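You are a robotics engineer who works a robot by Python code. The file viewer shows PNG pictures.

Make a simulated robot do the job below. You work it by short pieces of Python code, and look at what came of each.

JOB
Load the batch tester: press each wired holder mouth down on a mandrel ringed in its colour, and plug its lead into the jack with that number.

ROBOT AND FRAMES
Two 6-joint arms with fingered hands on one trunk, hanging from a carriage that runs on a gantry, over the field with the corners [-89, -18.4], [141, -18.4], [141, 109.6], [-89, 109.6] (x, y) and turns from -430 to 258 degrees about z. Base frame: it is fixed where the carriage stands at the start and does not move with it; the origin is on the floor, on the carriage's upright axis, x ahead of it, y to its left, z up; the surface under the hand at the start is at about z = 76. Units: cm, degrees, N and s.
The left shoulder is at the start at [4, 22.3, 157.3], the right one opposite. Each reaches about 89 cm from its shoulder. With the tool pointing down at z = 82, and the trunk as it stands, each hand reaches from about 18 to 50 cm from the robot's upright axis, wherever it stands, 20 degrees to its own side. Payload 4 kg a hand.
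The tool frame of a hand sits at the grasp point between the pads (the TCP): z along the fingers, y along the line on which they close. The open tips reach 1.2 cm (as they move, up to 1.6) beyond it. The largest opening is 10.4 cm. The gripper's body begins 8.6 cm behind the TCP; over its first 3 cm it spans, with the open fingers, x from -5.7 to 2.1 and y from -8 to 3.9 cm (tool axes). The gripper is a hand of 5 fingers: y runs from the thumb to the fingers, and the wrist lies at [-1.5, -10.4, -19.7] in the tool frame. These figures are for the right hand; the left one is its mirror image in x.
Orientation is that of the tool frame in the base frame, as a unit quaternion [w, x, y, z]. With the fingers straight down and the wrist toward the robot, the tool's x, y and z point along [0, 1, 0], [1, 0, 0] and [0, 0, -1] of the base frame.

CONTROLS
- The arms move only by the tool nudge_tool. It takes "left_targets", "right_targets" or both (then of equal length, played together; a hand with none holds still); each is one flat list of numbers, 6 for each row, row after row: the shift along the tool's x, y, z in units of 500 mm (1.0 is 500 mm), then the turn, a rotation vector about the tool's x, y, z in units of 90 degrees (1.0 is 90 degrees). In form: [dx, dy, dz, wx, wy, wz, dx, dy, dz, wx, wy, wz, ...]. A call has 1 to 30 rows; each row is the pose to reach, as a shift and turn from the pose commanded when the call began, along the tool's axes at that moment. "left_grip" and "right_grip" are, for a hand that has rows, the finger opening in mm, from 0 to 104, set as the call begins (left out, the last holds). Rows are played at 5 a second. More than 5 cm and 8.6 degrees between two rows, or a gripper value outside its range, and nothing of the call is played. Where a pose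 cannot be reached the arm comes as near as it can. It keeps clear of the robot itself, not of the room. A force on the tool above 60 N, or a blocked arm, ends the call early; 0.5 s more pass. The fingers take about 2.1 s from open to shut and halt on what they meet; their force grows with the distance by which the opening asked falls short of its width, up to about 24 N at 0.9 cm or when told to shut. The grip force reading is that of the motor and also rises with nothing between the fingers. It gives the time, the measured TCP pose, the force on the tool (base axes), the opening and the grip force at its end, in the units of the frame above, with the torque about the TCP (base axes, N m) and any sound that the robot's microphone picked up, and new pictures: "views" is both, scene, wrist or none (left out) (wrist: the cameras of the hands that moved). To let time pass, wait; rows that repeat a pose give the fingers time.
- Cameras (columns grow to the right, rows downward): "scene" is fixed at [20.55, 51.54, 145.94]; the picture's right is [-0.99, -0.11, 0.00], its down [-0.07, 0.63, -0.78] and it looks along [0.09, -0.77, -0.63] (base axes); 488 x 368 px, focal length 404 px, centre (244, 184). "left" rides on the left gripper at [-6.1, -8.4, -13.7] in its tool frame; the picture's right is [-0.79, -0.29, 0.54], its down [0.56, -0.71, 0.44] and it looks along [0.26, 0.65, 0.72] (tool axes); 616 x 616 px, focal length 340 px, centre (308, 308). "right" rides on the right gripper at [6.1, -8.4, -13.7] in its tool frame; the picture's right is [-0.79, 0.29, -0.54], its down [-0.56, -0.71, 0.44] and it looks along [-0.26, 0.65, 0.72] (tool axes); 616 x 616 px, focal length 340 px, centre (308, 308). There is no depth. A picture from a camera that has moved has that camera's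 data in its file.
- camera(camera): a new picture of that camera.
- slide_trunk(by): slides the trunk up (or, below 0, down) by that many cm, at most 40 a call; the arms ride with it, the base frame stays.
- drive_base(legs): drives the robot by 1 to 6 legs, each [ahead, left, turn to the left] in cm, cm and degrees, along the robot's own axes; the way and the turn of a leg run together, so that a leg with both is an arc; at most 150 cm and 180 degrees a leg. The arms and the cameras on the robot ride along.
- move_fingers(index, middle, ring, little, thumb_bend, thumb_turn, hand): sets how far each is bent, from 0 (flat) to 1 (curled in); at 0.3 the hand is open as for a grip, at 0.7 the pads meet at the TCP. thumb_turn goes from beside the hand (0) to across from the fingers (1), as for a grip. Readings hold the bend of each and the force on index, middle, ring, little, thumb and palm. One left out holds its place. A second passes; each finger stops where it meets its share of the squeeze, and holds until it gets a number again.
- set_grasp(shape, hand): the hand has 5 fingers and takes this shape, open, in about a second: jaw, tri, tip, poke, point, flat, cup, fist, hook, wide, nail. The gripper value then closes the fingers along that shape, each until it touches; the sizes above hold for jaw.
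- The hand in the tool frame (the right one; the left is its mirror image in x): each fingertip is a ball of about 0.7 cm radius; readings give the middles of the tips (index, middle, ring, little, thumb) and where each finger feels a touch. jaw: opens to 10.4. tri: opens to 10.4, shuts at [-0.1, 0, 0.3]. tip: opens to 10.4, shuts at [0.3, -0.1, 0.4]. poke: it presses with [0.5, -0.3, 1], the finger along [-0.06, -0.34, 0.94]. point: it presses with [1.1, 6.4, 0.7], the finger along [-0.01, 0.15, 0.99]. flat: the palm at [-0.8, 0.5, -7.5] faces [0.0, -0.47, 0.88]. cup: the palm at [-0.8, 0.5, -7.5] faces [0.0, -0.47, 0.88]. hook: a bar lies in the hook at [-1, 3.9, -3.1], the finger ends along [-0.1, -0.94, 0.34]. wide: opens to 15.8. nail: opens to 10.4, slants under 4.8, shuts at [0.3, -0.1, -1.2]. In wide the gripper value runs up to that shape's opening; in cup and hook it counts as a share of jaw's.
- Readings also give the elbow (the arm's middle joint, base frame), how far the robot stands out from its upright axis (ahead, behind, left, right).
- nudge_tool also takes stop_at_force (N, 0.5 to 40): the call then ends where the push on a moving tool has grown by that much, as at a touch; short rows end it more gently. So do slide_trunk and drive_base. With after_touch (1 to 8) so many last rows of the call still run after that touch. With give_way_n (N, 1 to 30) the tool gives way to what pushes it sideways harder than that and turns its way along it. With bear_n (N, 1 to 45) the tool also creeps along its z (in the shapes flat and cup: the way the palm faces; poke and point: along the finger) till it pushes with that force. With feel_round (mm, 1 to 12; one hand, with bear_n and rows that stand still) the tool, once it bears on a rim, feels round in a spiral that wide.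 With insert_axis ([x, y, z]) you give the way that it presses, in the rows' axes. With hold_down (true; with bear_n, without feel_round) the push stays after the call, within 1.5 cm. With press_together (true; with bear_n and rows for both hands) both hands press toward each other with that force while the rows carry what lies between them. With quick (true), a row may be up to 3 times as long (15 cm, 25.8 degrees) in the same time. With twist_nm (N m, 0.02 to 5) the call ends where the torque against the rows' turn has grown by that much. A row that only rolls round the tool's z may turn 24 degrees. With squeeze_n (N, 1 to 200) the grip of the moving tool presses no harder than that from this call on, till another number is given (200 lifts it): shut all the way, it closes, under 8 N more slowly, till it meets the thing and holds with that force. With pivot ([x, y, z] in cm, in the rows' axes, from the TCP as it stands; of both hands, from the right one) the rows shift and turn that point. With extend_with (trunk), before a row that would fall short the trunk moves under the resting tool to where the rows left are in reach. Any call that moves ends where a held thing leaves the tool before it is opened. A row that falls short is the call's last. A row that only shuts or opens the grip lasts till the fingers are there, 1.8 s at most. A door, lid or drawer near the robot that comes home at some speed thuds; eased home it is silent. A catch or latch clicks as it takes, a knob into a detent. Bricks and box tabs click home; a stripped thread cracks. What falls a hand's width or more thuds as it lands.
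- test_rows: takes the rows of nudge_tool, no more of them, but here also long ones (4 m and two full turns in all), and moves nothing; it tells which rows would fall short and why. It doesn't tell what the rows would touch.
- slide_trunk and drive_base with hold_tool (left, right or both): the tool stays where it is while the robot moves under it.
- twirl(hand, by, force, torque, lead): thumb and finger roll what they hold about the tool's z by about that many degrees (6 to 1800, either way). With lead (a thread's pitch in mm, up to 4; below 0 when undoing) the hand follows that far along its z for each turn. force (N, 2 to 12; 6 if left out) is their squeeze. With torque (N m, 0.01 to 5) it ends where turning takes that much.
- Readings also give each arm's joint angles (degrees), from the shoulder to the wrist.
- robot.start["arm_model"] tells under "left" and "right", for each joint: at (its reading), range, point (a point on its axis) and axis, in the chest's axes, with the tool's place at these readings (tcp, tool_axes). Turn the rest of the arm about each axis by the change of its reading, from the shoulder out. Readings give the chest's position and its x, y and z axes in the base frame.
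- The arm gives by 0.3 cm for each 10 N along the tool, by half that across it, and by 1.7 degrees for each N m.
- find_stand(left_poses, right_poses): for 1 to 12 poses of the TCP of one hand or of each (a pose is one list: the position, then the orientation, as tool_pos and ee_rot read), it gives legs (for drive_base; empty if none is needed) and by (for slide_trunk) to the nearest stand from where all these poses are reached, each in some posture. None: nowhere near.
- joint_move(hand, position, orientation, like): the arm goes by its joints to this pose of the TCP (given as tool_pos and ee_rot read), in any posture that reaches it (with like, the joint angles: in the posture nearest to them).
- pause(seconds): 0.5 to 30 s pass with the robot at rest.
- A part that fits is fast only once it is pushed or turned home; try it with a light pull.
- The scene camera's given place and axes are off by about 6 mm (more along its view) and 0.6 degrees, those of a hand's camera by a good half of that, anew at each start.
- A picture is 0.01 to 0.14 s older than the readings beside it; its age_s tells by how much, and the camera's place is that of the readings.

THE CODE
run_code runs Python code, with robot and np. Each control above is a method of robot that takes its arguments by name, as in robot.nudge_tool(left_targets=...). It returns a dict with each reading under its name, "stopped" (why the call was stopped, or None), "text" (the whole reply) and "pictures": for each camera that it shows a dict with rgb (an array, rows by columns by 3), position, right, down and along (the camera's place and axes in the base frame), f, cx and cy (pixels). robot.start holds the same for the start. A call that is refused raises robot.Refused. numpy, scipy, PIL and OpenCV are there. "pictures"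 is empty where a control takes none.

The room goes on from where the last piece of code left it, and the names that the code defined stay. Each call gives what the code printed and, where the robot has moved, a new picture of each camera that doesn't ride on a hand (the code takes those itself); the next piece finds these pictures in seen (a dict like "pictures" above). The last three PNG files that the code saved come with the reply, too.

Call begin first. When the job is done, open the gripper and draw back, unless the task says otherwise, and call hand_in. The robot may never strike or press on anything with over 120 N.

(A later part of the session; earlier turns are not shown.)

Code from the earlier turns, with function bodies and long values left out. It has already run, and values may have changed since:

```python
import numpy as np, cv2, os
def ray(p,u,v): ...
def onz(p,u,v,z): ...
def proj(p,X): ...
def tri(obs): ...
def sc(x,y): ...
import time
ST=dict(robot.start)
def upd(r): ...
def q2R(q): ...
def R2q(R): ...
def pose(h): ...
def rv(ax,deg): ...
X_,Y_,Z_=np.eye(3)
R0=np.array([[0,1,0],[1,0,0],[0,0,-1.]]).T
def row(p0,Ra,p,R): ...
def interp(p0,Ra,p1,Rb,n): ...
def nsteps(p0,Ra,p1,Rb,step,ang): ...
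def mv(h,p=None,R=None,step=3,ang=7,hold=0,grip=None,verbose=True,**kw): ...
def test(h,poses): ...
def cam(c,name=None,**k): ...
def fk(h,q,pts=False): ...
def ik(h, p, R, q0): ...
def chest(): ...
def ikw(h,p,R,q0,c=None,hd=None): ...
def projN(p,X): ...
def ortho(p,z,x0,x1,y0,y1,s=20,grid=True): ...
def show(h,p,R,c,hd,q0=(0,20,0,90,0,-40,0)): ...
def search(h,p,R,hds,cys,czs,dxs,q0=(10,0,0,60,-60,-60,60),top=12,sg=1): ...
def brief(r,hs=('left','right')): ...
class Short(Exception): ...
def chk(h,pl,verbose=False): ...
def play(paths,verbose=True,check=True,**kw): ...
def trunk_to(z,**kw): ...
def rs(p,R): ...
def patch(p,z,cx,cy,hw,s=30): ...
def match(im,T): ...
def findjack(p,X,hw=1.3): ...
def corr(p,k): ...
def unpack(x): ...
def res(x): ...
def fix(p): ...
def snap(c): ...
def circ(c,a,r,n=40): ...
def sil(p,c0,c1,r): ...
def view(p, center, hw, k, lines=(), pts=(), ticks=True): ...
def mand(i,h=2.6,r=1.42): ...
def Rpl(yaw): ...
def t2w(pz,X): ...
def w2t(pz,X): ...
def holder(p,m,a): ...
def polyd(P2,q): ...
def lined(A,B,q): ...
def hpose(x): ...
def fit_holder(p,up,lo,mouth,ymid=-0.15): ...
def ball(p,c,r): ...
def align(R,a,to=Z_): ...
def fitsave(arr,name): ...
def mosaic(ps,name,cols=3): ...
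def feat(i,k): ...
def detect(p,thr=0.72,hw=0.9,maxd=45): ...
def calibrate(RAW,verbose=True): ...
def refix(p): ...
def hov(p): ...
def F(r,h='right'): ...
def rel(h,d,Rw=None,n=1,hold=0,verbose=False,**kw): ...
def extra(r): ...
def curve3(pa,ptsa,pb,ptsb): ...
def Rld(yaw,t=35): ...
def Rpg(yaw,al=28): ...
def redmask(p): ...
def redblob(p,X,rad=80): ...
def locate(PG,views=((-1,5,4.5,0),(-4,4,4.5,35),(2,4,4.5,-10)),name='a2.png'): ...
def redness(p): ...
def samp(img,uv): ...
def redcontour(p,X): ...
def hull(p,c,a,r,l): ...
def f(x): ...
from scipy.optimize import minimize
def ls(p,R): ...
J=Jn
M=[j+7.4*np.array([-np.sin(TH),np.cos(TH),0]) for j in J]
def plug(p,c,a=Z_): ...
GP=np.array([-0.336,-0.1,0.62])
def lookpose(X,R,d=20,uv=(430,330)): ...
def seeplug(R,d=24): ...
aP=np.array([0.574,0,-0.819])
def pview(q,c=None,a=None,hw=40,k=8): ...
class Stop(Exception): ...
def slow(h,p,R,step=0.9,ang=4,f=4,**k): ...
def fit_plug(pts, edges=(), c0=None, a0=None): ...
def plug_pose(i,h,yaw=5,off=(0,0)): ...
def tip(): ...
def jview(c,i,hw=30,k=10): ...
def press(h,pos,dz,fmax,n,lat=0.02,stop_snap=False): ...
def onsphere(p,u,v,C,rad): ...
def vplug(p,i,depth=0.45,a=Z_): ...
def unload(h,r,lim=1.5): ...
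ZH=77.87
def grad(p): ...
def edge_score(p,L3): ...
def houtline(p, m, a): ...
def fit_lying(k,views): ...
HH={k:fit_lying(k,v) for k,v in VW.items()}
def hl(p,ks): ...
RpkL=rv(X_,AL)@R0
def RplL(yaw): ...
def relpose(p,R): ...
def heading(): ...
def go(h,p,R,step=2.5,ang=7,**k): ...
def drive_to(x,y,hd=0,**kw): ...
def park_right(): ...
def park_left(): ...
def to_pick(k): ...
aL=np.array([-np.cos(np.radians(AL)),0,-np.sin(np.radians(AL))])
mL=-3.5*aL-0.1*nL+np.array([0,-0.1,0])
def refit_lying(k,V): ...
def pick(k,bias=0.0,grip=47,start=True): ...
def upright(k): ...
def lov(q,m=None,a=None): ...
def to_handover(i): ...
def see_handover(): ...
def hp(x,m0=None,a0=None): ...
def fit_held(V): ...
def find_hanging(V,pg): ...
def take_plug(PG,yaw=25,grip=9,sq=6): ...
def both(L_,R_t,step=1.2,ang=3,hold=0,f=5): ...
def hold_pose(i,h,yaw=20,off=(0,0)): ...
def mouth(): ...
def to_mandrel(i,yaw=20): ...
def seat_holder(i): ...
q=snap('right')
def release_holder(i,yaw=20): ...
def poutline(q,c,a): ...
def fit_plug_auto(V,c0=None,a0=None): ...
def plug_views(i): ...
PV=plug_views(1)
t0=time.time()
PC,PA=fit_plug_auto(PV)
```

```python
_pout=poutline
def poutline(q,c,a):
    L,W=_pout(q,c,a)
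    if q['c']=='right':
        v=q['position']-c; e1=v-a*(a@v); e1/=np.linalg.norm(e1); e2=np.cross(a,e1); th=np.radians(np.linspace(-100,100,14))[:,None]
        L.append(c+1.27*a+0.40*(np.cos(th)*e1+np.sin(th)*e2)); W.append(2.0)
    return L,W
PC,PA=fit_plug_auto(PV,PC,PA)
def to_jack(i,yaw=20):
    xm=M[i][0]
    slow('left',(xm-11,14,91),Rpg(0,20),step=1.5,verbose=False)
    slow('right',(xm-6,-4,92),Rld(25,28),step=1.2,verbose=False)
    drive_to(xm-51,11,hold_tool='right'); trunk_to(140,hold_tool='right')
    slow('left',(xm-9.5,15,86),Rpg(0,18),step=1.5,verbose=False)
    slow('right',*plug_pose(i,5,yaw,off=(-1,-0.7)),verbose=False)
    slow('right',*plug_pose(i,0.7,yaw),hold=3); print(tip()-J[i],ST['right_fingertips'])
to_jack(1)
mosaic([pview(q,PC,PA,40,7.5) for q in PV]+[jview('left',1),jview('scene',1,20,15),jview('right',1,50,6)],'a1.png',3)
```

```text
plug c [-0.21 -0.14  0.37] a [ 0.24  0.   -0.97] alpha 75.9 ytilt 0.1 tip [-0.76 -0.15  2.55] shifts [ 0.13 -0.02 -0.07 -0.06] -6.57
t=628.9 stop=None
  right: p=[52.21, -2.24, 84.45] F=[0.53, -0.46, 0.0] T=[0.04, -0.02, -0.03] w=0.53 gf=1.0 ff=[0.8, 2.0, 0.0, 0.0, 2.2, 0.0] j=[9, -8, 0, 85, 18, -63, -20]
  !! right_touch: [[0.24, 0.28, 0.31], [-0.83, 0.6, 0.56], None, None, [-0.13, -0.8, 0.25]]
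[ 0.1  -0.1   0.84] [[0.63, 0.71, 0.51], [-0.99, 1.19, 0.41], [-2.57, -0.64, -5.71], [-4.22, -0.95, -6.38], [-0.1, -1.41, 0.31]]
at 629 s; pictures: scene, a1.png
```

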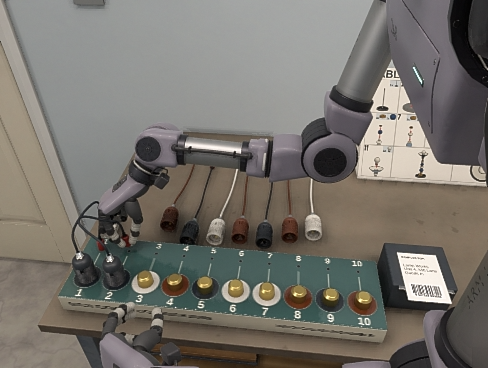

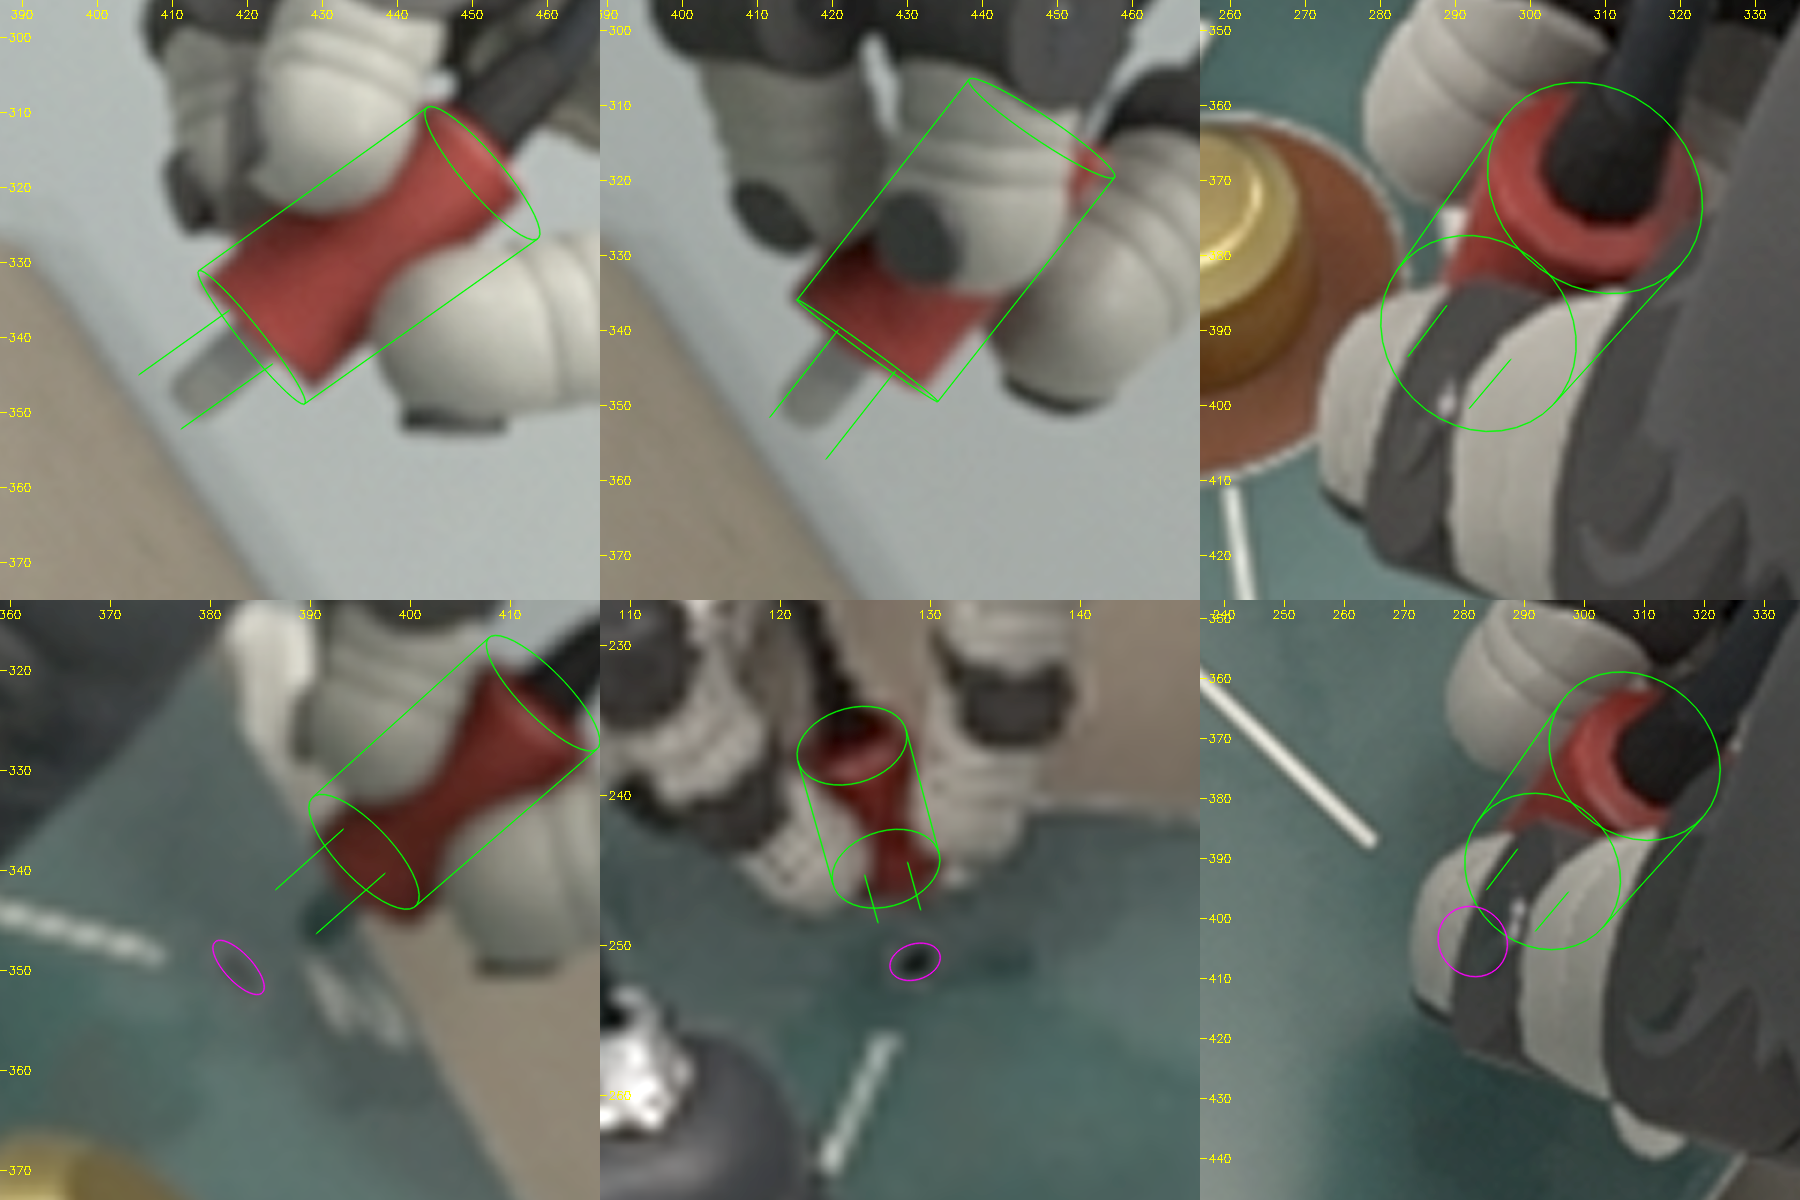

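```python
def refit_at_jack(i,yaw=20):
    global PC,PA
    q=snap('left'); q['rt']=pose('right'); w=snap('right'); w['rt']=w['tool']
    PC,PA=fit_plug_auto([q,w],PC,PA); return q,w
q,w=refit_at_jack(1)
ims=[pview(q,PC,PA,30,10),pview(w,PC,PA,30,10)]
slow('right',*plug_pose(1,0.45,20),hold=3,verbose=False); print(tip()-J[1])
ims.append(jview('left',1))
r,hd=press('right',lambda:tip()-J[1],0.17,1.3,8,lat=0)
ims+=[jview('left',1),jview('scene',1,20,15),jview('right',1,50,6)]
mosaic(ims,'a1.png',3)
```

```text
plug c [-0.51 -0.12  0.58] a [ 0.24  0.14 -0.96] alpha 76.1 ytilt 8.2 tip [-1.04 -0.44  2.74] shifts [-0.01  0.12 -0.26  0.29] -4.31
[-0.15  0.16  0.45]
0 [-0.06  0.18  0.22] [-0.02  0.06  0.19] [1.0, 2.0, 0.0, 0.1, 2.2] 0.53  
1 [-0.06  0.02  0.06] [-0.31 -0.16 -0.32] [0.9, 2.0, 0.0, 0.0, 2.1] 0.53  
2 [-0.03  0.07 -0.21] [ 0.17 -0.32  0.15] [0.8, 2.0, 0.0, 0.0, 2.2] 0.53  
3 [-0.1  0.1 -0.3] [-0.36 -0.33  0.45] [0.9, 2.1, 0.0, 0.0, 2.6] 0.53  
4 [-0.01  0.15 -0.53] [-0.41 -0.42  1.94] [0.9, 2.2, 0.0, 0.0, 3.0] 0.54
at 635 s; pictures: scene, a1.png
```

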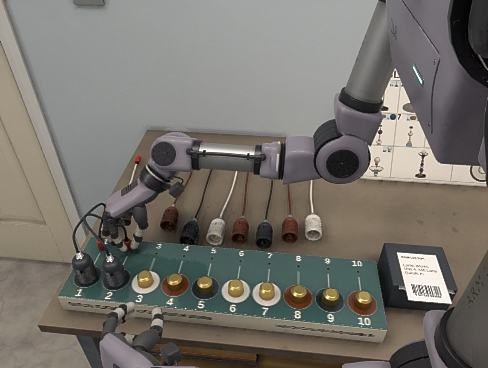

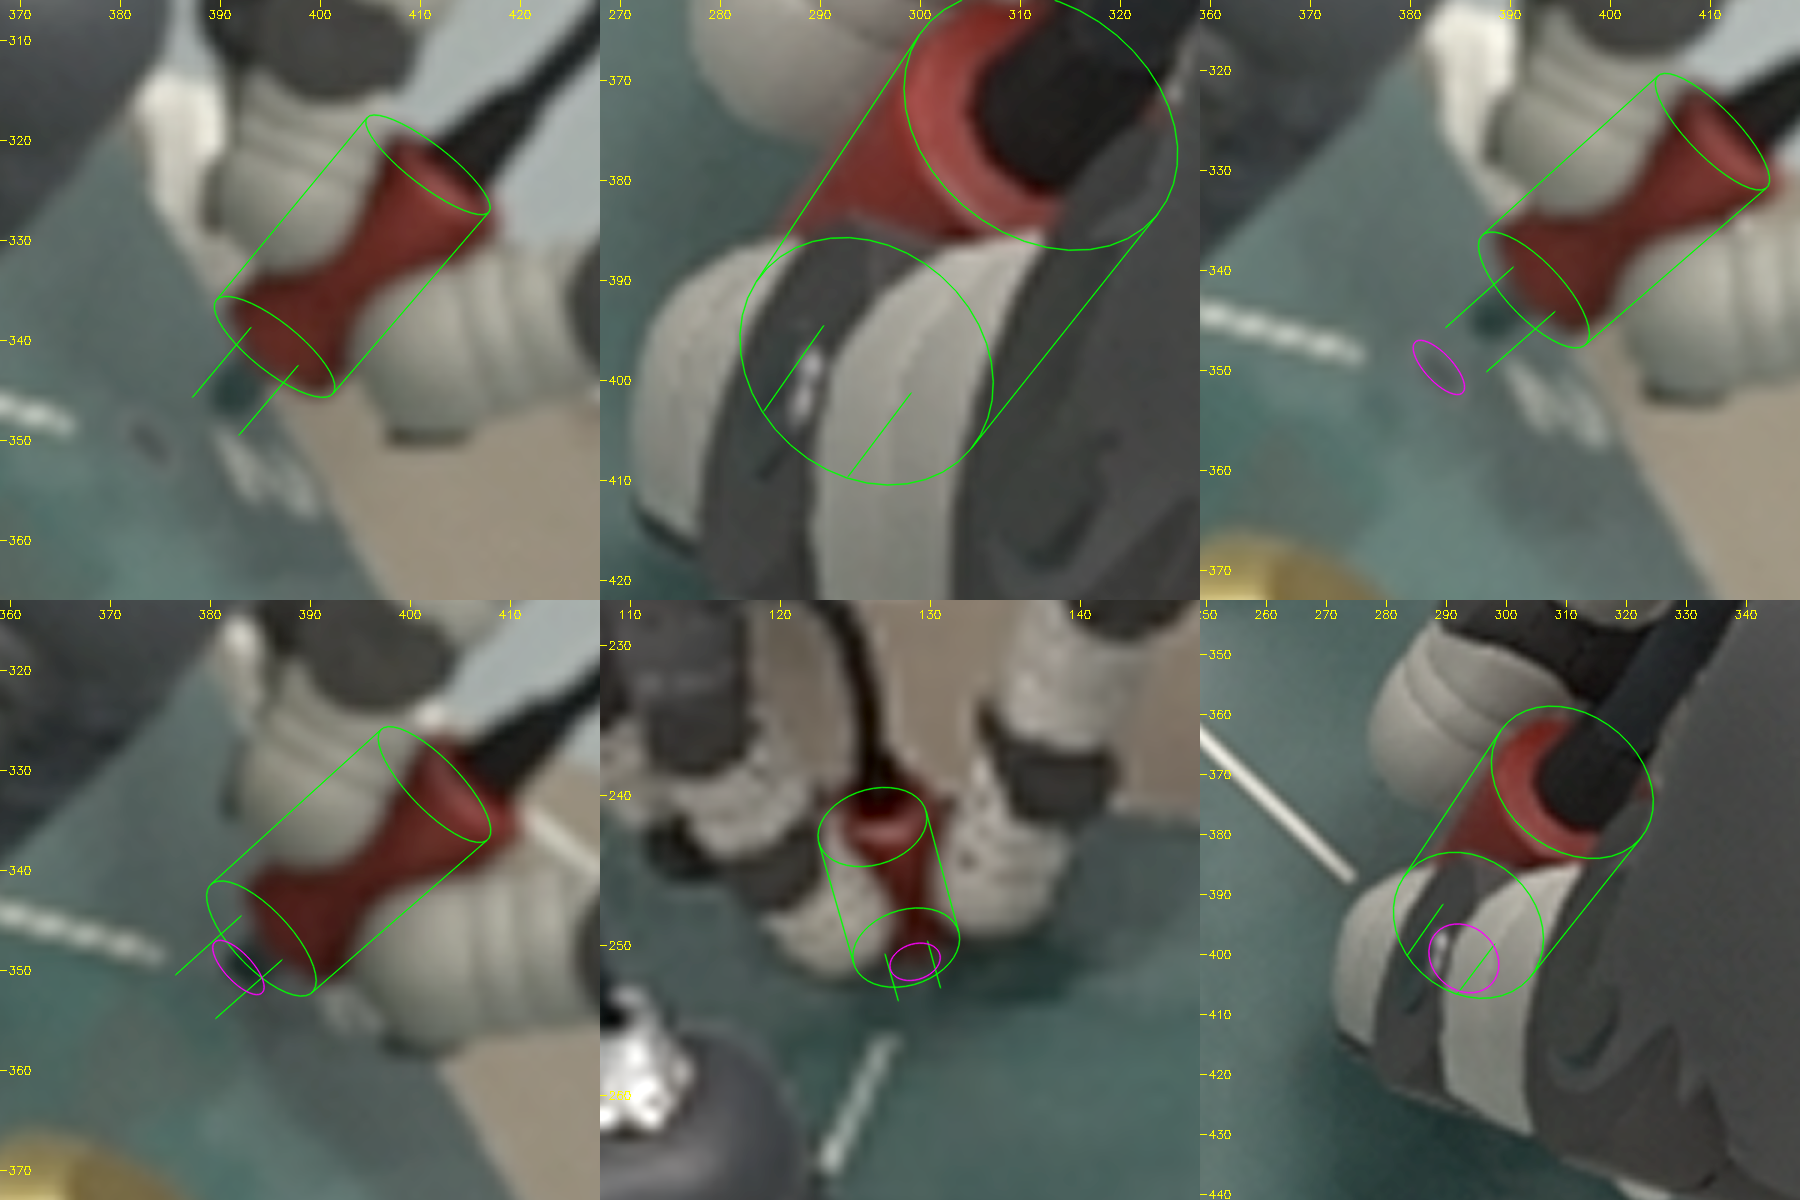

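```python
r=rel('right',(0,0,0),hold=3,right_grip=0,squeeze_n=14,verbose=True)
r,hd=press('right',lambda:tip()-J[1],0.2,15,10,lat=0.03,stop_snap=True)
mosaic([jview('left',1),jview('scene',1,20,15),jview('right',1,50,6)],'a1.png',3)
```

```text
t=636.2 stop=None
  right: p=[51.87, -1.84, 83.33] F=[-0.88, -0.56, 1.63] T=[0.0, -0.01, -0.01] w=0.45 gf=9.5 ff=[4.2, 8.2, 0.0, 0.0, 10.3, 0.0] j=[5, -6, 0, 86, 26, -55, -27]
  !! right_touch: [[0.21, 0.43, 0.13], [-0.76, 0.75, 0.42], None, None, [-0.24, -0.64, 0.35]]
0 [-0.15  0.14 -0.49] [-0.46 -0.53  2.99] [5.3, 10.2, 0.1, 0.0, 13.8] 0.35  
1 [-0.06  0.08 -0.56] [-1.18 -0.4   4.32] [5.6, 10.3, 0.1, 0.0, 14.3] 0.32  
2 [ 0.01  0.02 -0.7 ] [-0.63 -1.61  5.73] [4.8, 12.3, 0.0, 0.0, 14.5] 0.33  
3 [ 0.01 -0.01 -0.88] [-1.69 -0.61  9.19] [0.0, 12.0, 0.0, 0.0, 16.2] 0.3  
4 [ 0.01 -0.01 -0.93] [-1.96 -0.77 11.7 ] [0.1, 12.2, 0.0, 0.0, 17.1] 0.31  
5 [ 0.03 -0.05 -0.95] [-2.76 -0.55 13.86] [5.0, 12.5, 0.0, 0.0, 17.2] 0.32  
6 [-0.06 -0.01 -1.1 ] [-1.85 -0.51 14.87] [0.9, 12.1, 0.0, 0.1, 17.7] 0.38  
7 [-0.08  0.04 -1.32] [-1.79  0.34 14.23] [1.1, 12.3, 0.1, 0.0, 18.0] 0.38  
8 [-0.09  0.05 -1.42] [-1.52  0.31 15.53] [0.9, 14.7, 0.1, 0.0, 18.6] 0.4
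at 644 s; pictures: scene, a1.png
```

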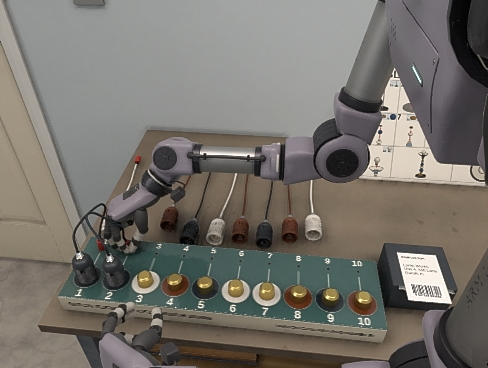

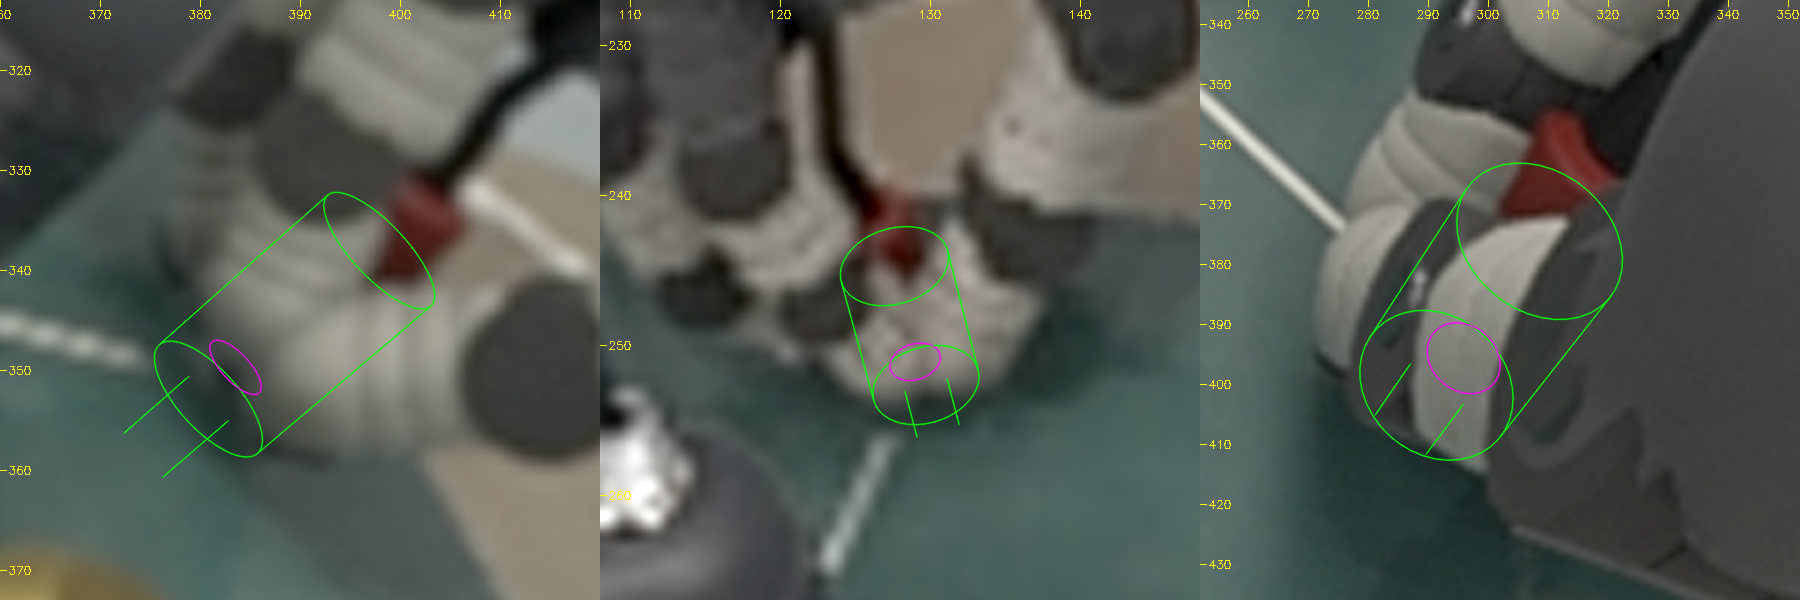

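```python
def regrip_press(i,yaw=15,fmax=19):
    r=rel('right',(0,0,0),hold=4,right_grip=26)
    R=Rld(yaw,30); n_=R@np.array([0.866,0,0.5]); tgt=J[i]+[0,0,2.65]-0.0*n_+0.3*R[:,1]
    slow('right',tgt,R,step=0.4,ang=3,hold=2,f=3,verbose=False); slow('right',tgt,R,hold=2,f=3,verbose=False)
    w=snap('right'); im=view(w,J[i]+[0,0,2],50,6,vplug(w,i,0.5))
    r=rel('right',(0,0,0),hold=4,right_grip=0,squeeze_n=14); print('regrip',F(r),ST['right_finger forces'],ST['right_fingertips'][:2],ST['right_fingertips'][4])
    r,hd=press('right',lambda:pose('right')[0]-tgt,0.2,fmax,12,lat=0.04,stop_snap=True)
    if hd: r,_=press('right',lambda:pose('right')[0]-tgt,0.15,13,4,lat=0.04)
    r=unload('right',r); return hd,im
def leave_plug(i,yaw=15):
    r=rel('right',(0,0,0),hold=4,right_grip=28); bk=rv(Z_,yaw)@-Y_
    p0,Ra=pose('right')
    slow('right',p0+bk*4+[0,0,1],Ra,step=0.5,f=2.5,verbose=False)
    slow('right',J[i]+[-0.5,-8,5],Rld(10,45),hold=2,verbose=False)
    w=snap('right'); q=snap('left')
    return [view(q,J[i]+[0,0,1.5],30,10,vplug(q,i,1.0)),view(w,J[i]+[0,0,1.5],50,6,vplug(w,i,1.0))]
r=unload('right',r)
hd,im=regrip_press(1); ims=[im]
if hd: ims+=leave_plug(1)
mosaic(ims,'a1.png',3)
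```

```text
unloaded [1.45 0.19 0.35]
regrip [-0.54  0.05  0.26] [4.1, 5.3, 0.0, 0.0, 9.2, 0.0] [[0.55, 0.75, 0.51], [-0.99, 0.77, 0.45]] [-0.08, -1.42, 0.25]
0 [ 0.11 -0.17  0.09] [-0.97 -0.58  4.5 ] [6.8, 7.6, 0.1, 0.0, 14.7] 0.52  
1 [ 0.15 -0.19  0.04] [-0.7  -0.14  8.7 ] [7.1, 7.8, 0.1, 0.0, 15.0] 0.54  
2 [ 0.19 -0.14 -0.16] [-1.47  0.26 10.95] [7.4, 7.2, 0.1, 0.0, 15.6] 0.54  
3 [ 0.16 -0.14 -0.12] [-1.55  0.2  13.55] [7.4, 7.9, 0.0, 0.2, 15.8] 0.56  
4 [ 0.31 -0.04 -0.19] [-0.95  0.29 15.1 ] [7.4, 8.7, 0.1, 0.0, 16.0] 0.56  
5 [ 0.31 -0.08 -0.28] [-0.02  0.52 16.46] [7.6, 9.6, 0.0, 0.0, 16.2] 0.56  
6 [ 0.08 -0.1  -0.61] [ 0.65  0.35 13.02] [7.6, 10.1, 0.0, 0.0, 15.6] 0.56  [('heard', 'snap')]
0 [ 0.18 -0.04 -0.66] [-1.42  0.53 16.79] [7.7, 9.8, 0.1, 0.0, 16.8] 0.56  
unloaded [1.77 0.1  1.22]
at 675 s; pictures: scene, a1.png
```

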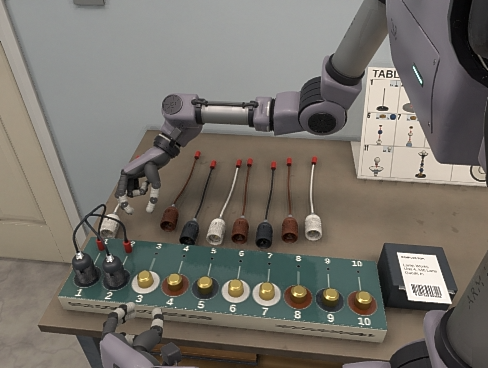

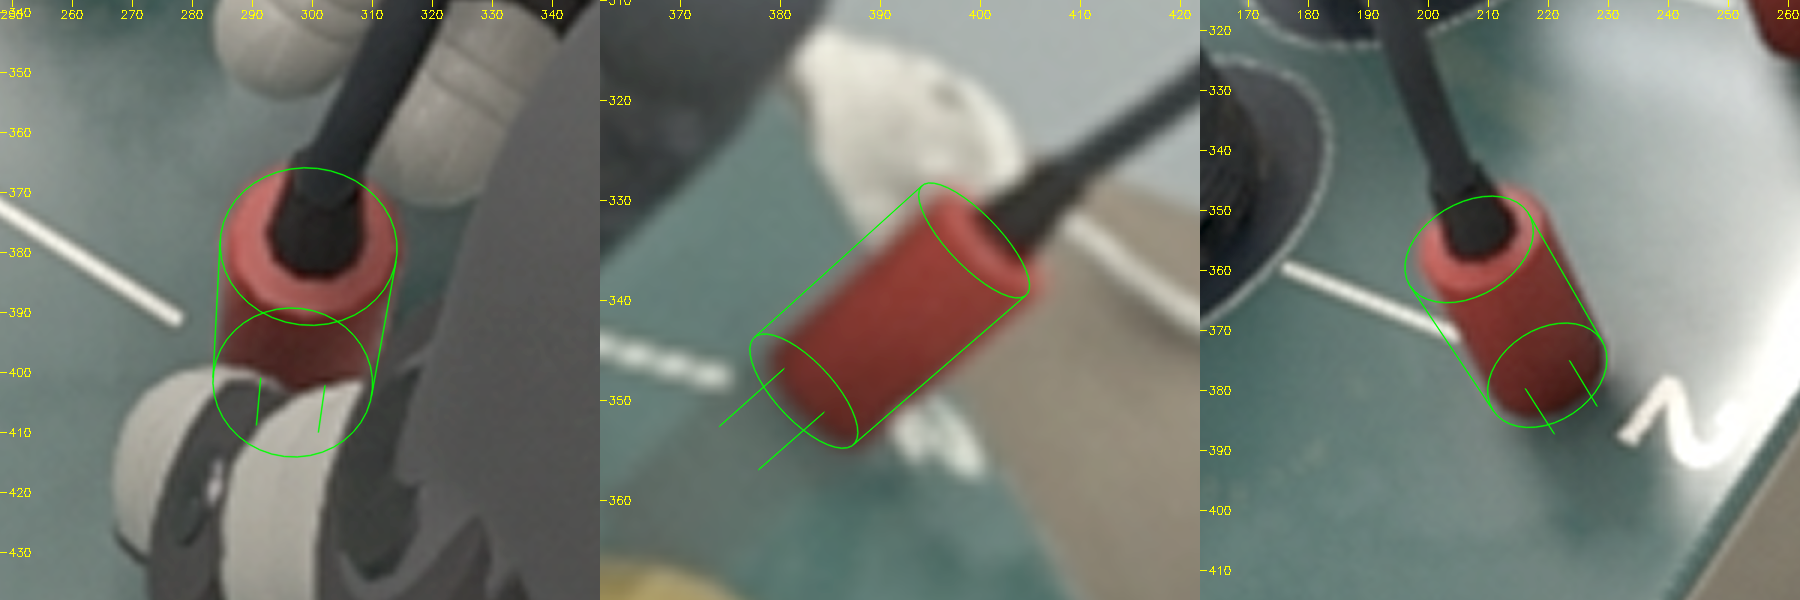

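```python
print(pose('left'),pose('right'),chest(),heading())
s=robot.camera(camera='scene')
from PIL import Image
Image.fromarray(s['pictures']['scene']['rgb']).resize((1464,1104),Image.BICUBIC).save('sc.png')
```

```text
(array([42.71, 15.12, 86.1 ]), array([[-0.  ,  1.  , -0.  ],
       [ 0.31, -0.  , -0.95],
       [-0.95, -0.  , -0.31]])) (array([ 51.51, -10.38,  86.01]), array([[-0.13,  0.98, -0.12],
       [ 0.7 ,  0.18,  0.69],
       [ 0.71,  0.  , -0.71]])) (array([  1.04,  11.18, 140.  ]), array([[ 1.,  0.,  0.],
       [-0.,  1., -0.],
       [ 0.,  0.,  1.]])) -0.09740273134101439
at 675 s; pictures: sc.png
```

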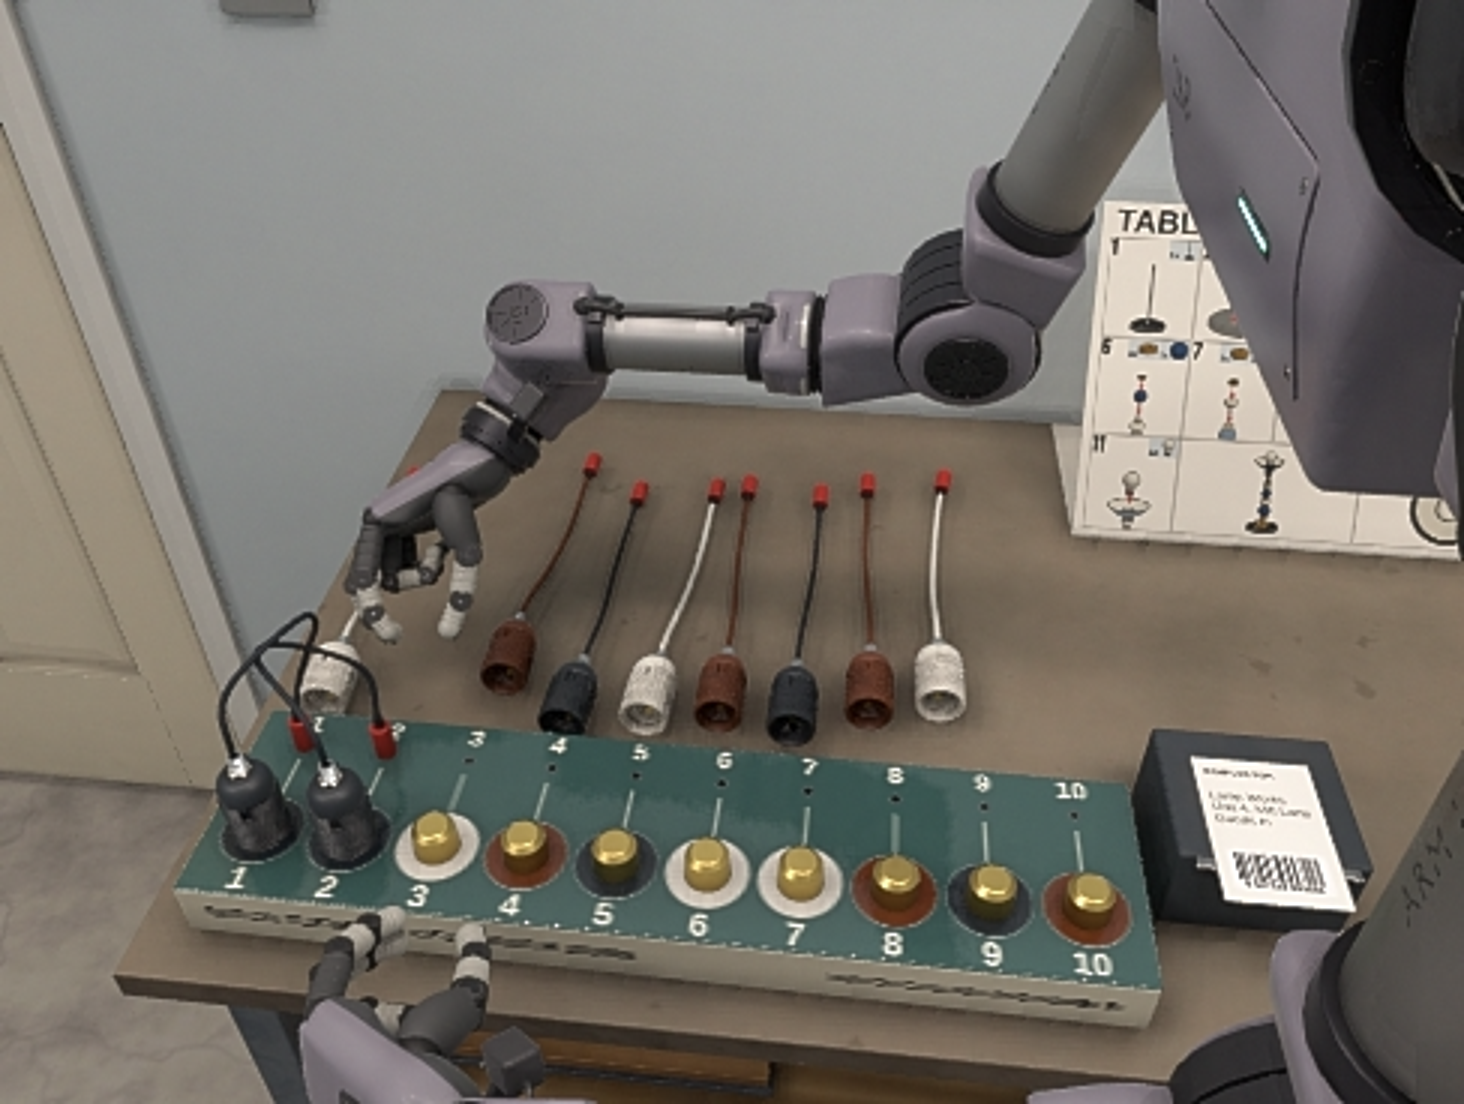

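```python
def transit(i):
    # i = station just finished
    xm=M[i][0]
    go('right',(xm-2,-16,96),Rld(10,30)); go('left',(xm-9,24,92),Rpg(0,40)); park_left(); park_right(); trunk_to(151)
    rel('left',(0,0,0),hold=3,left_grip=48)
def to_pick(k):
    xh,yh,th=HH[k]
    drive_to(xh-52,5,-70); trunk_to(141)
    V=[]
    go('left',(xh-2,min(yh+3,-13),92),rv(Z_,-25)@rv(X_,15)@R0,hold=2); V.append(snap('left'))
    go('left',(xh-5,min(yh-1,-13),88),RpkL,hold=2); V.append(snap('left'))
    return V
transit(1)
V=to_pick(1); refit_lying(1,V)
mosaic([V[0]['rgb'],V[1]['rgb']],'a.png',2)
```

```text
holder 1 [60.16 -9.44  6.77] -> [60.31 -9.32  5.73]
at 696 s; pictures: scene, a.png
```

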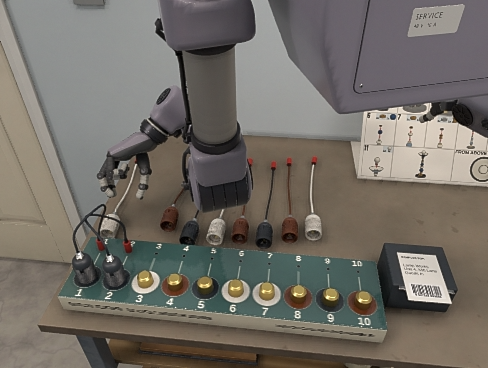

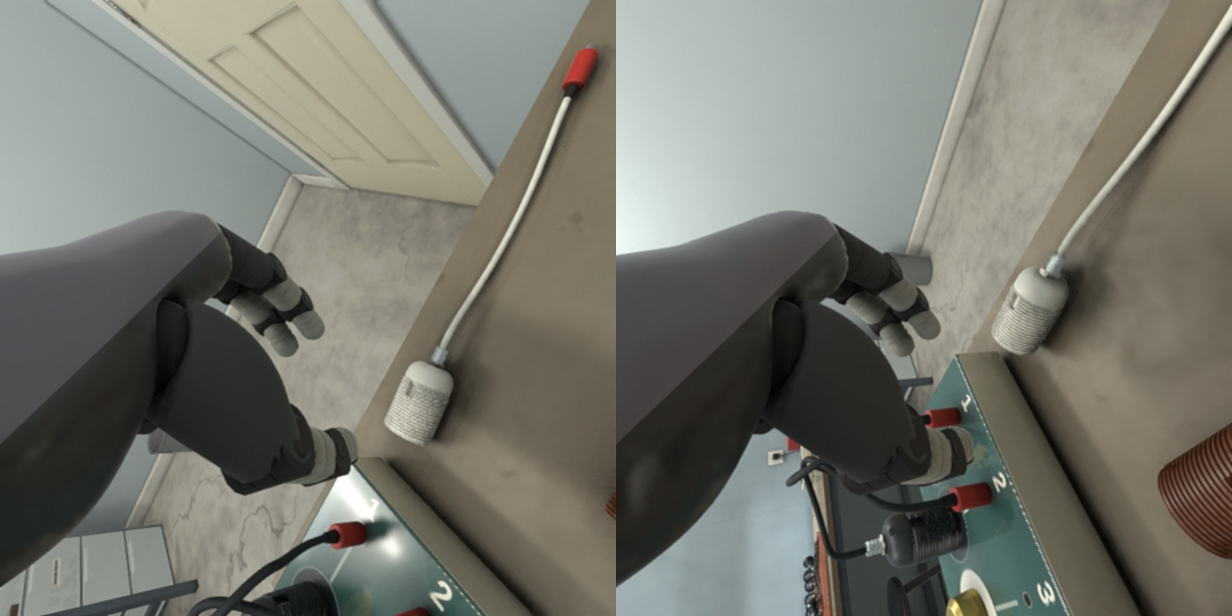

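```python
ims=[view(q,(HH[1][0],HH[1][1]-3,ZH),70,4,hl(q,[1])) for q in V]
print(mL,aL)
tgt,R=pick(1,bias=0.0,grip=52)
q=snap('left'); ims.append(view(q,t2w(pose('left'),mL+3*aL),100,2.8,lov(q)))
mosaic(ims,'a.png',3)
```

```text
[ 2.7  -0.1   2.23] [-0.79  0.   -0.62]
down [-0.15  0.06  0.02] [ 0.44 -0.39 -0.12] False None
t=703.6 stop=None
  left: p=[60.62, -12.72, 78.0] F=[0.08, 0.04, -0.06] T=[0.06, 0.02, -0.02] w=3.05 gf=23.4 ff=[11.1, 10.9, 0.0, 0.0, 20.9, 0.0] j=[14, 4, 0, 46, -42, -86, 74]
  !! left_touch: [[-0.67, 1.83, 0.19], [0.86, 1.92, 0.35], None, None, [0.11, -1.85, 0.26]]
[[-0.8, 2.18, 0.33], [0.99, 2.25, 0.27], [2.68, -0.64, -6.33], [4.16, -0.92, -6.83], [0.05, -2.23, 0.3]]
at 704 s; pictures: scene, a.png
```

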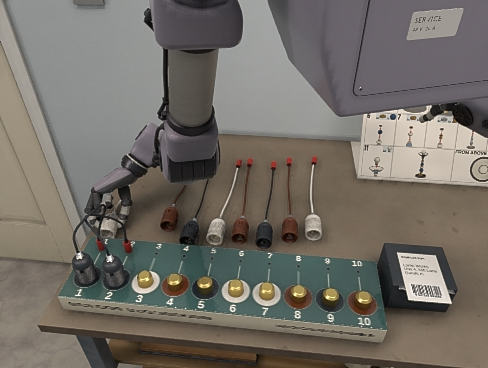

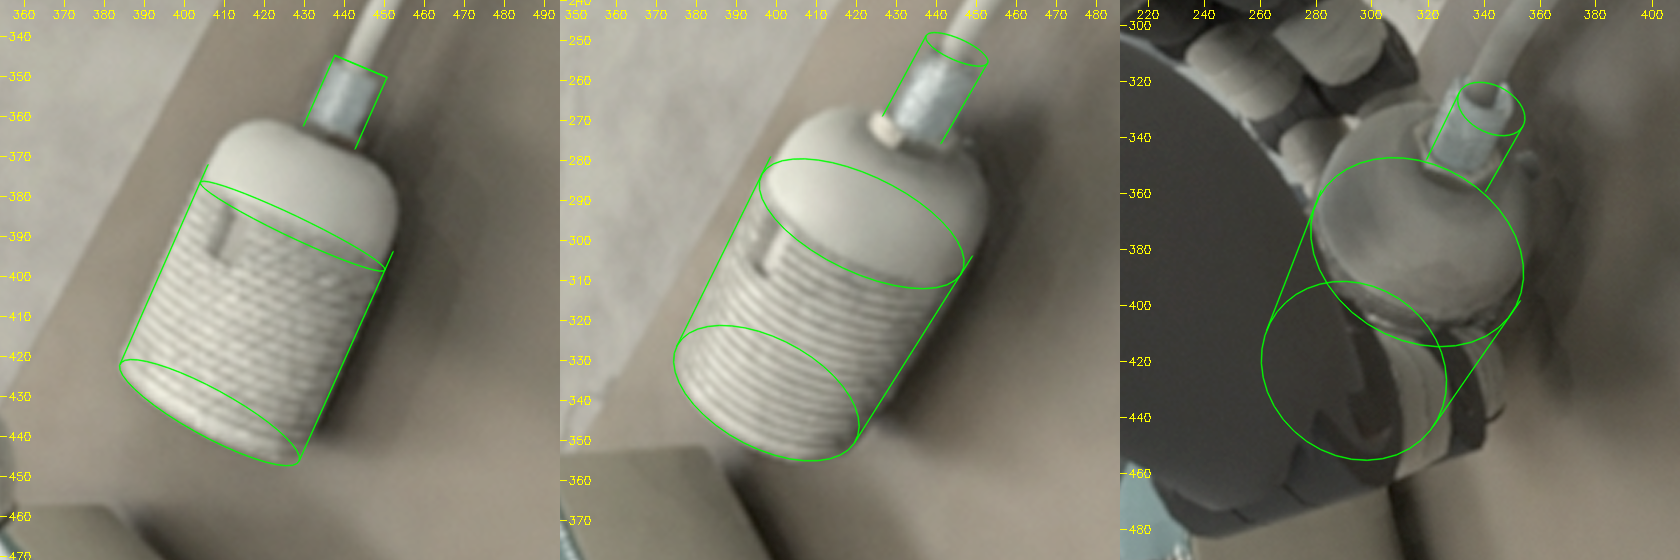

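```python
def to_handover(i):
    trunk_to(157); c=chest()[0]
    drive_to(c[0],c[1],0)
    go('left',*relpose((48,22,-40),RplL(25)),step=2,ang=4)
    go('left',*relpose((50,3,-40),RplL(-8)),step=2,ang=4)
    go('right',*relpose((42,-30,-42),R0))
    drive_to(M[i][0]-56,-4,0); trunk_to(143)
    r=rel('right',(0,0,0),hold=3,right_grip=32)
    return t2w(pose('left'),mL)
i=2
upright(1)
s1=snap('scene')
m=to_handover(i); print(m)
V,pg=see_handover(); HM,HA=fit_held(V); PG=find_hanging(V,pg)
ims=[view(q,t2w(q['lt'],HM+3*HA),110,2.6,lov(q,HM,HA)) for q in V]+[view(q,PG,110,2.6,plug(q,PG)) for q in V[:2]]
mosaic(ims,'a.png',3)
```

```text
t=710.0 stop=None
  left: p=[60.2, -18.15, 100.99] F=[-0.43, -0.15, -0.29] T=[0.0, 0.01, -0.02] w=2.97 gf=23.4 ff=[11.1, 11.1, 0.0, 0.1, 21.1, 0.0] j=[-34, 30, 0, 118, -30, -40, 133]
  !! left_touch: [[-0.65, 1.85, 0.17], [0.91, 1.85, 0.43], None, None, [0.09, -1.68, 0.16]]
[39.79 -1.35 99.86]
held: y,n,axial,tilt y,tilt n [ 0.14 -0.12 -0.16  3.03  5.63] -13.25
plug [39.74 -8.62 89.39] [array([-0.9, -0.7]), array([0.4, 1.1])] [np.int32(368), np.int32(351)]
at 733 s; pictures: scene, a.png
```

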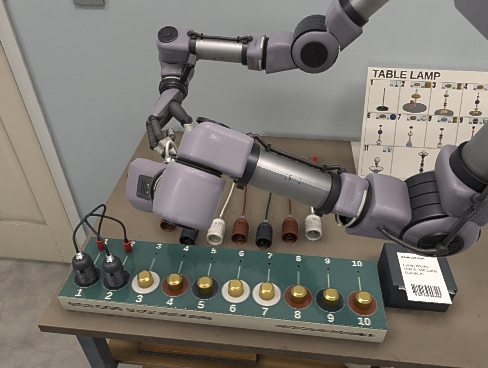

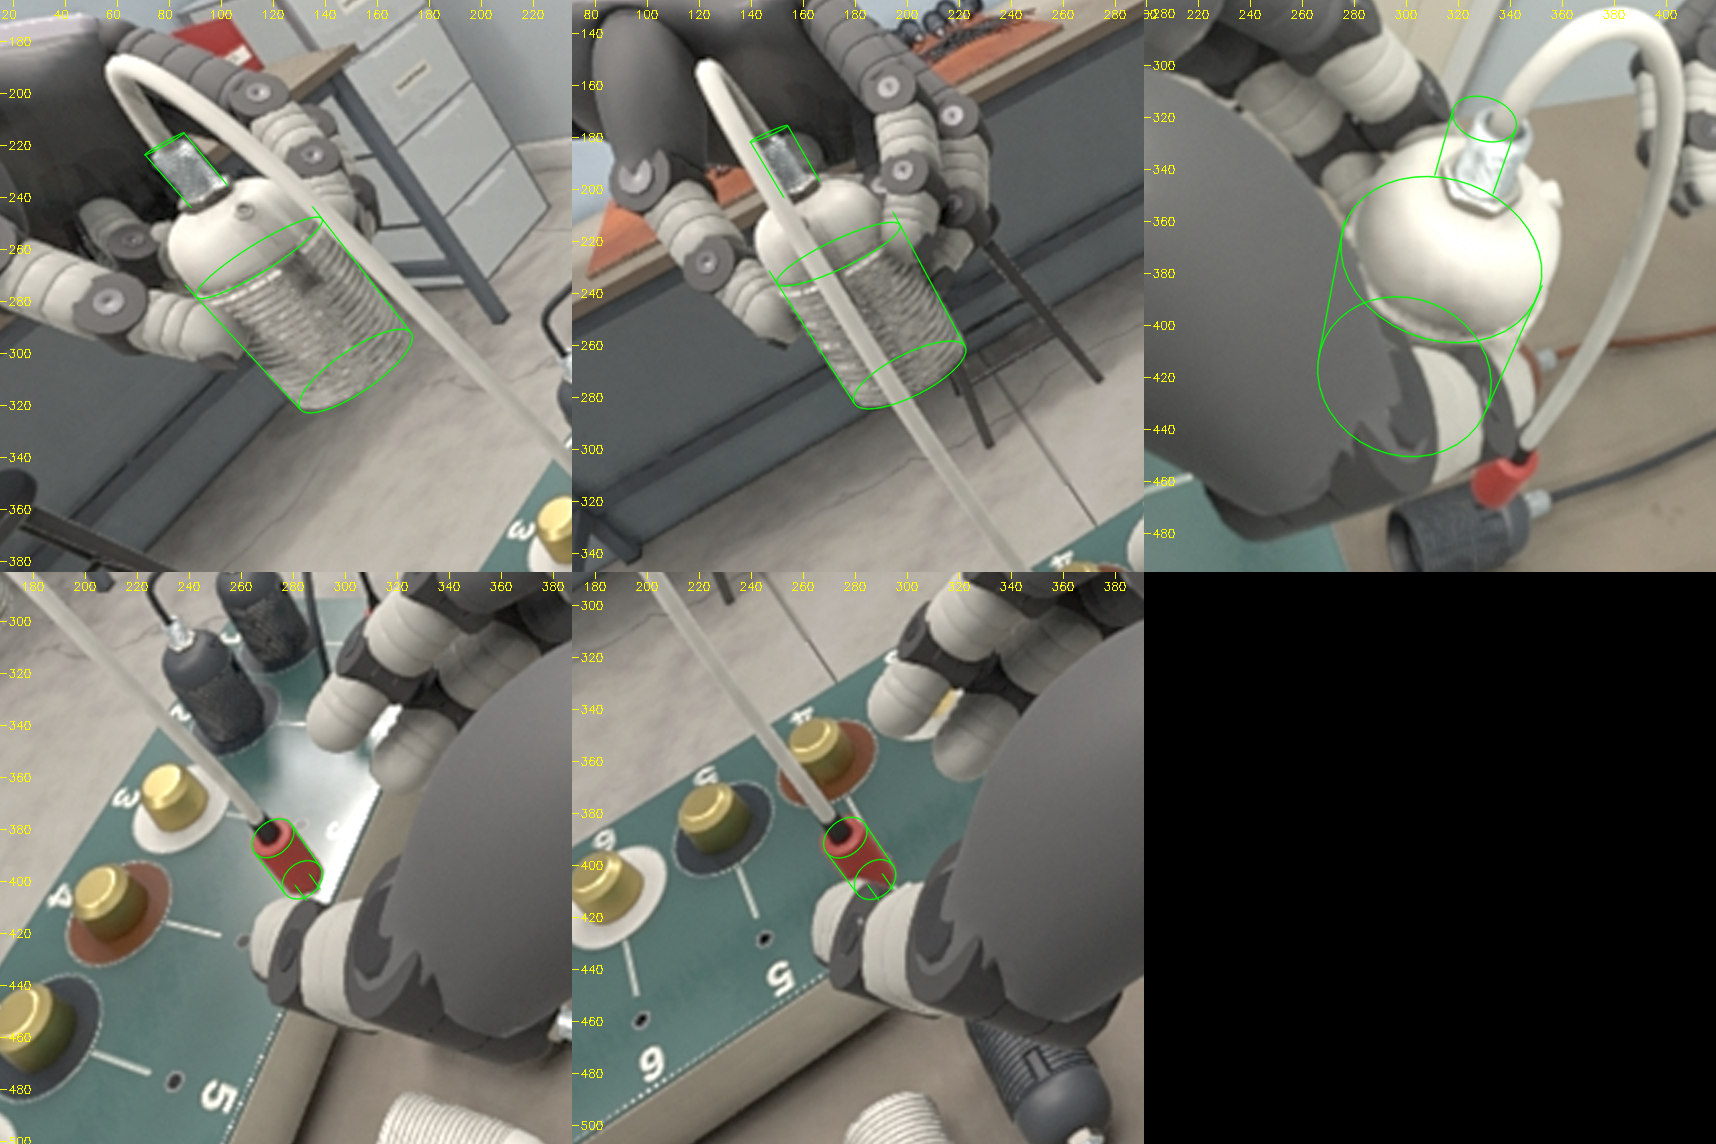

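```python
q=V[2]
ims=[view(q,t2w(q['lt'],HM+5*HA),70,5,lov(q,HM,HA)),view(q,t2w(q['lt'],HM+5*HA),70,5,lov(q))]
mosaic(ims,'a.png',2)
```

```text
at 733 s; pictures: a.png
```

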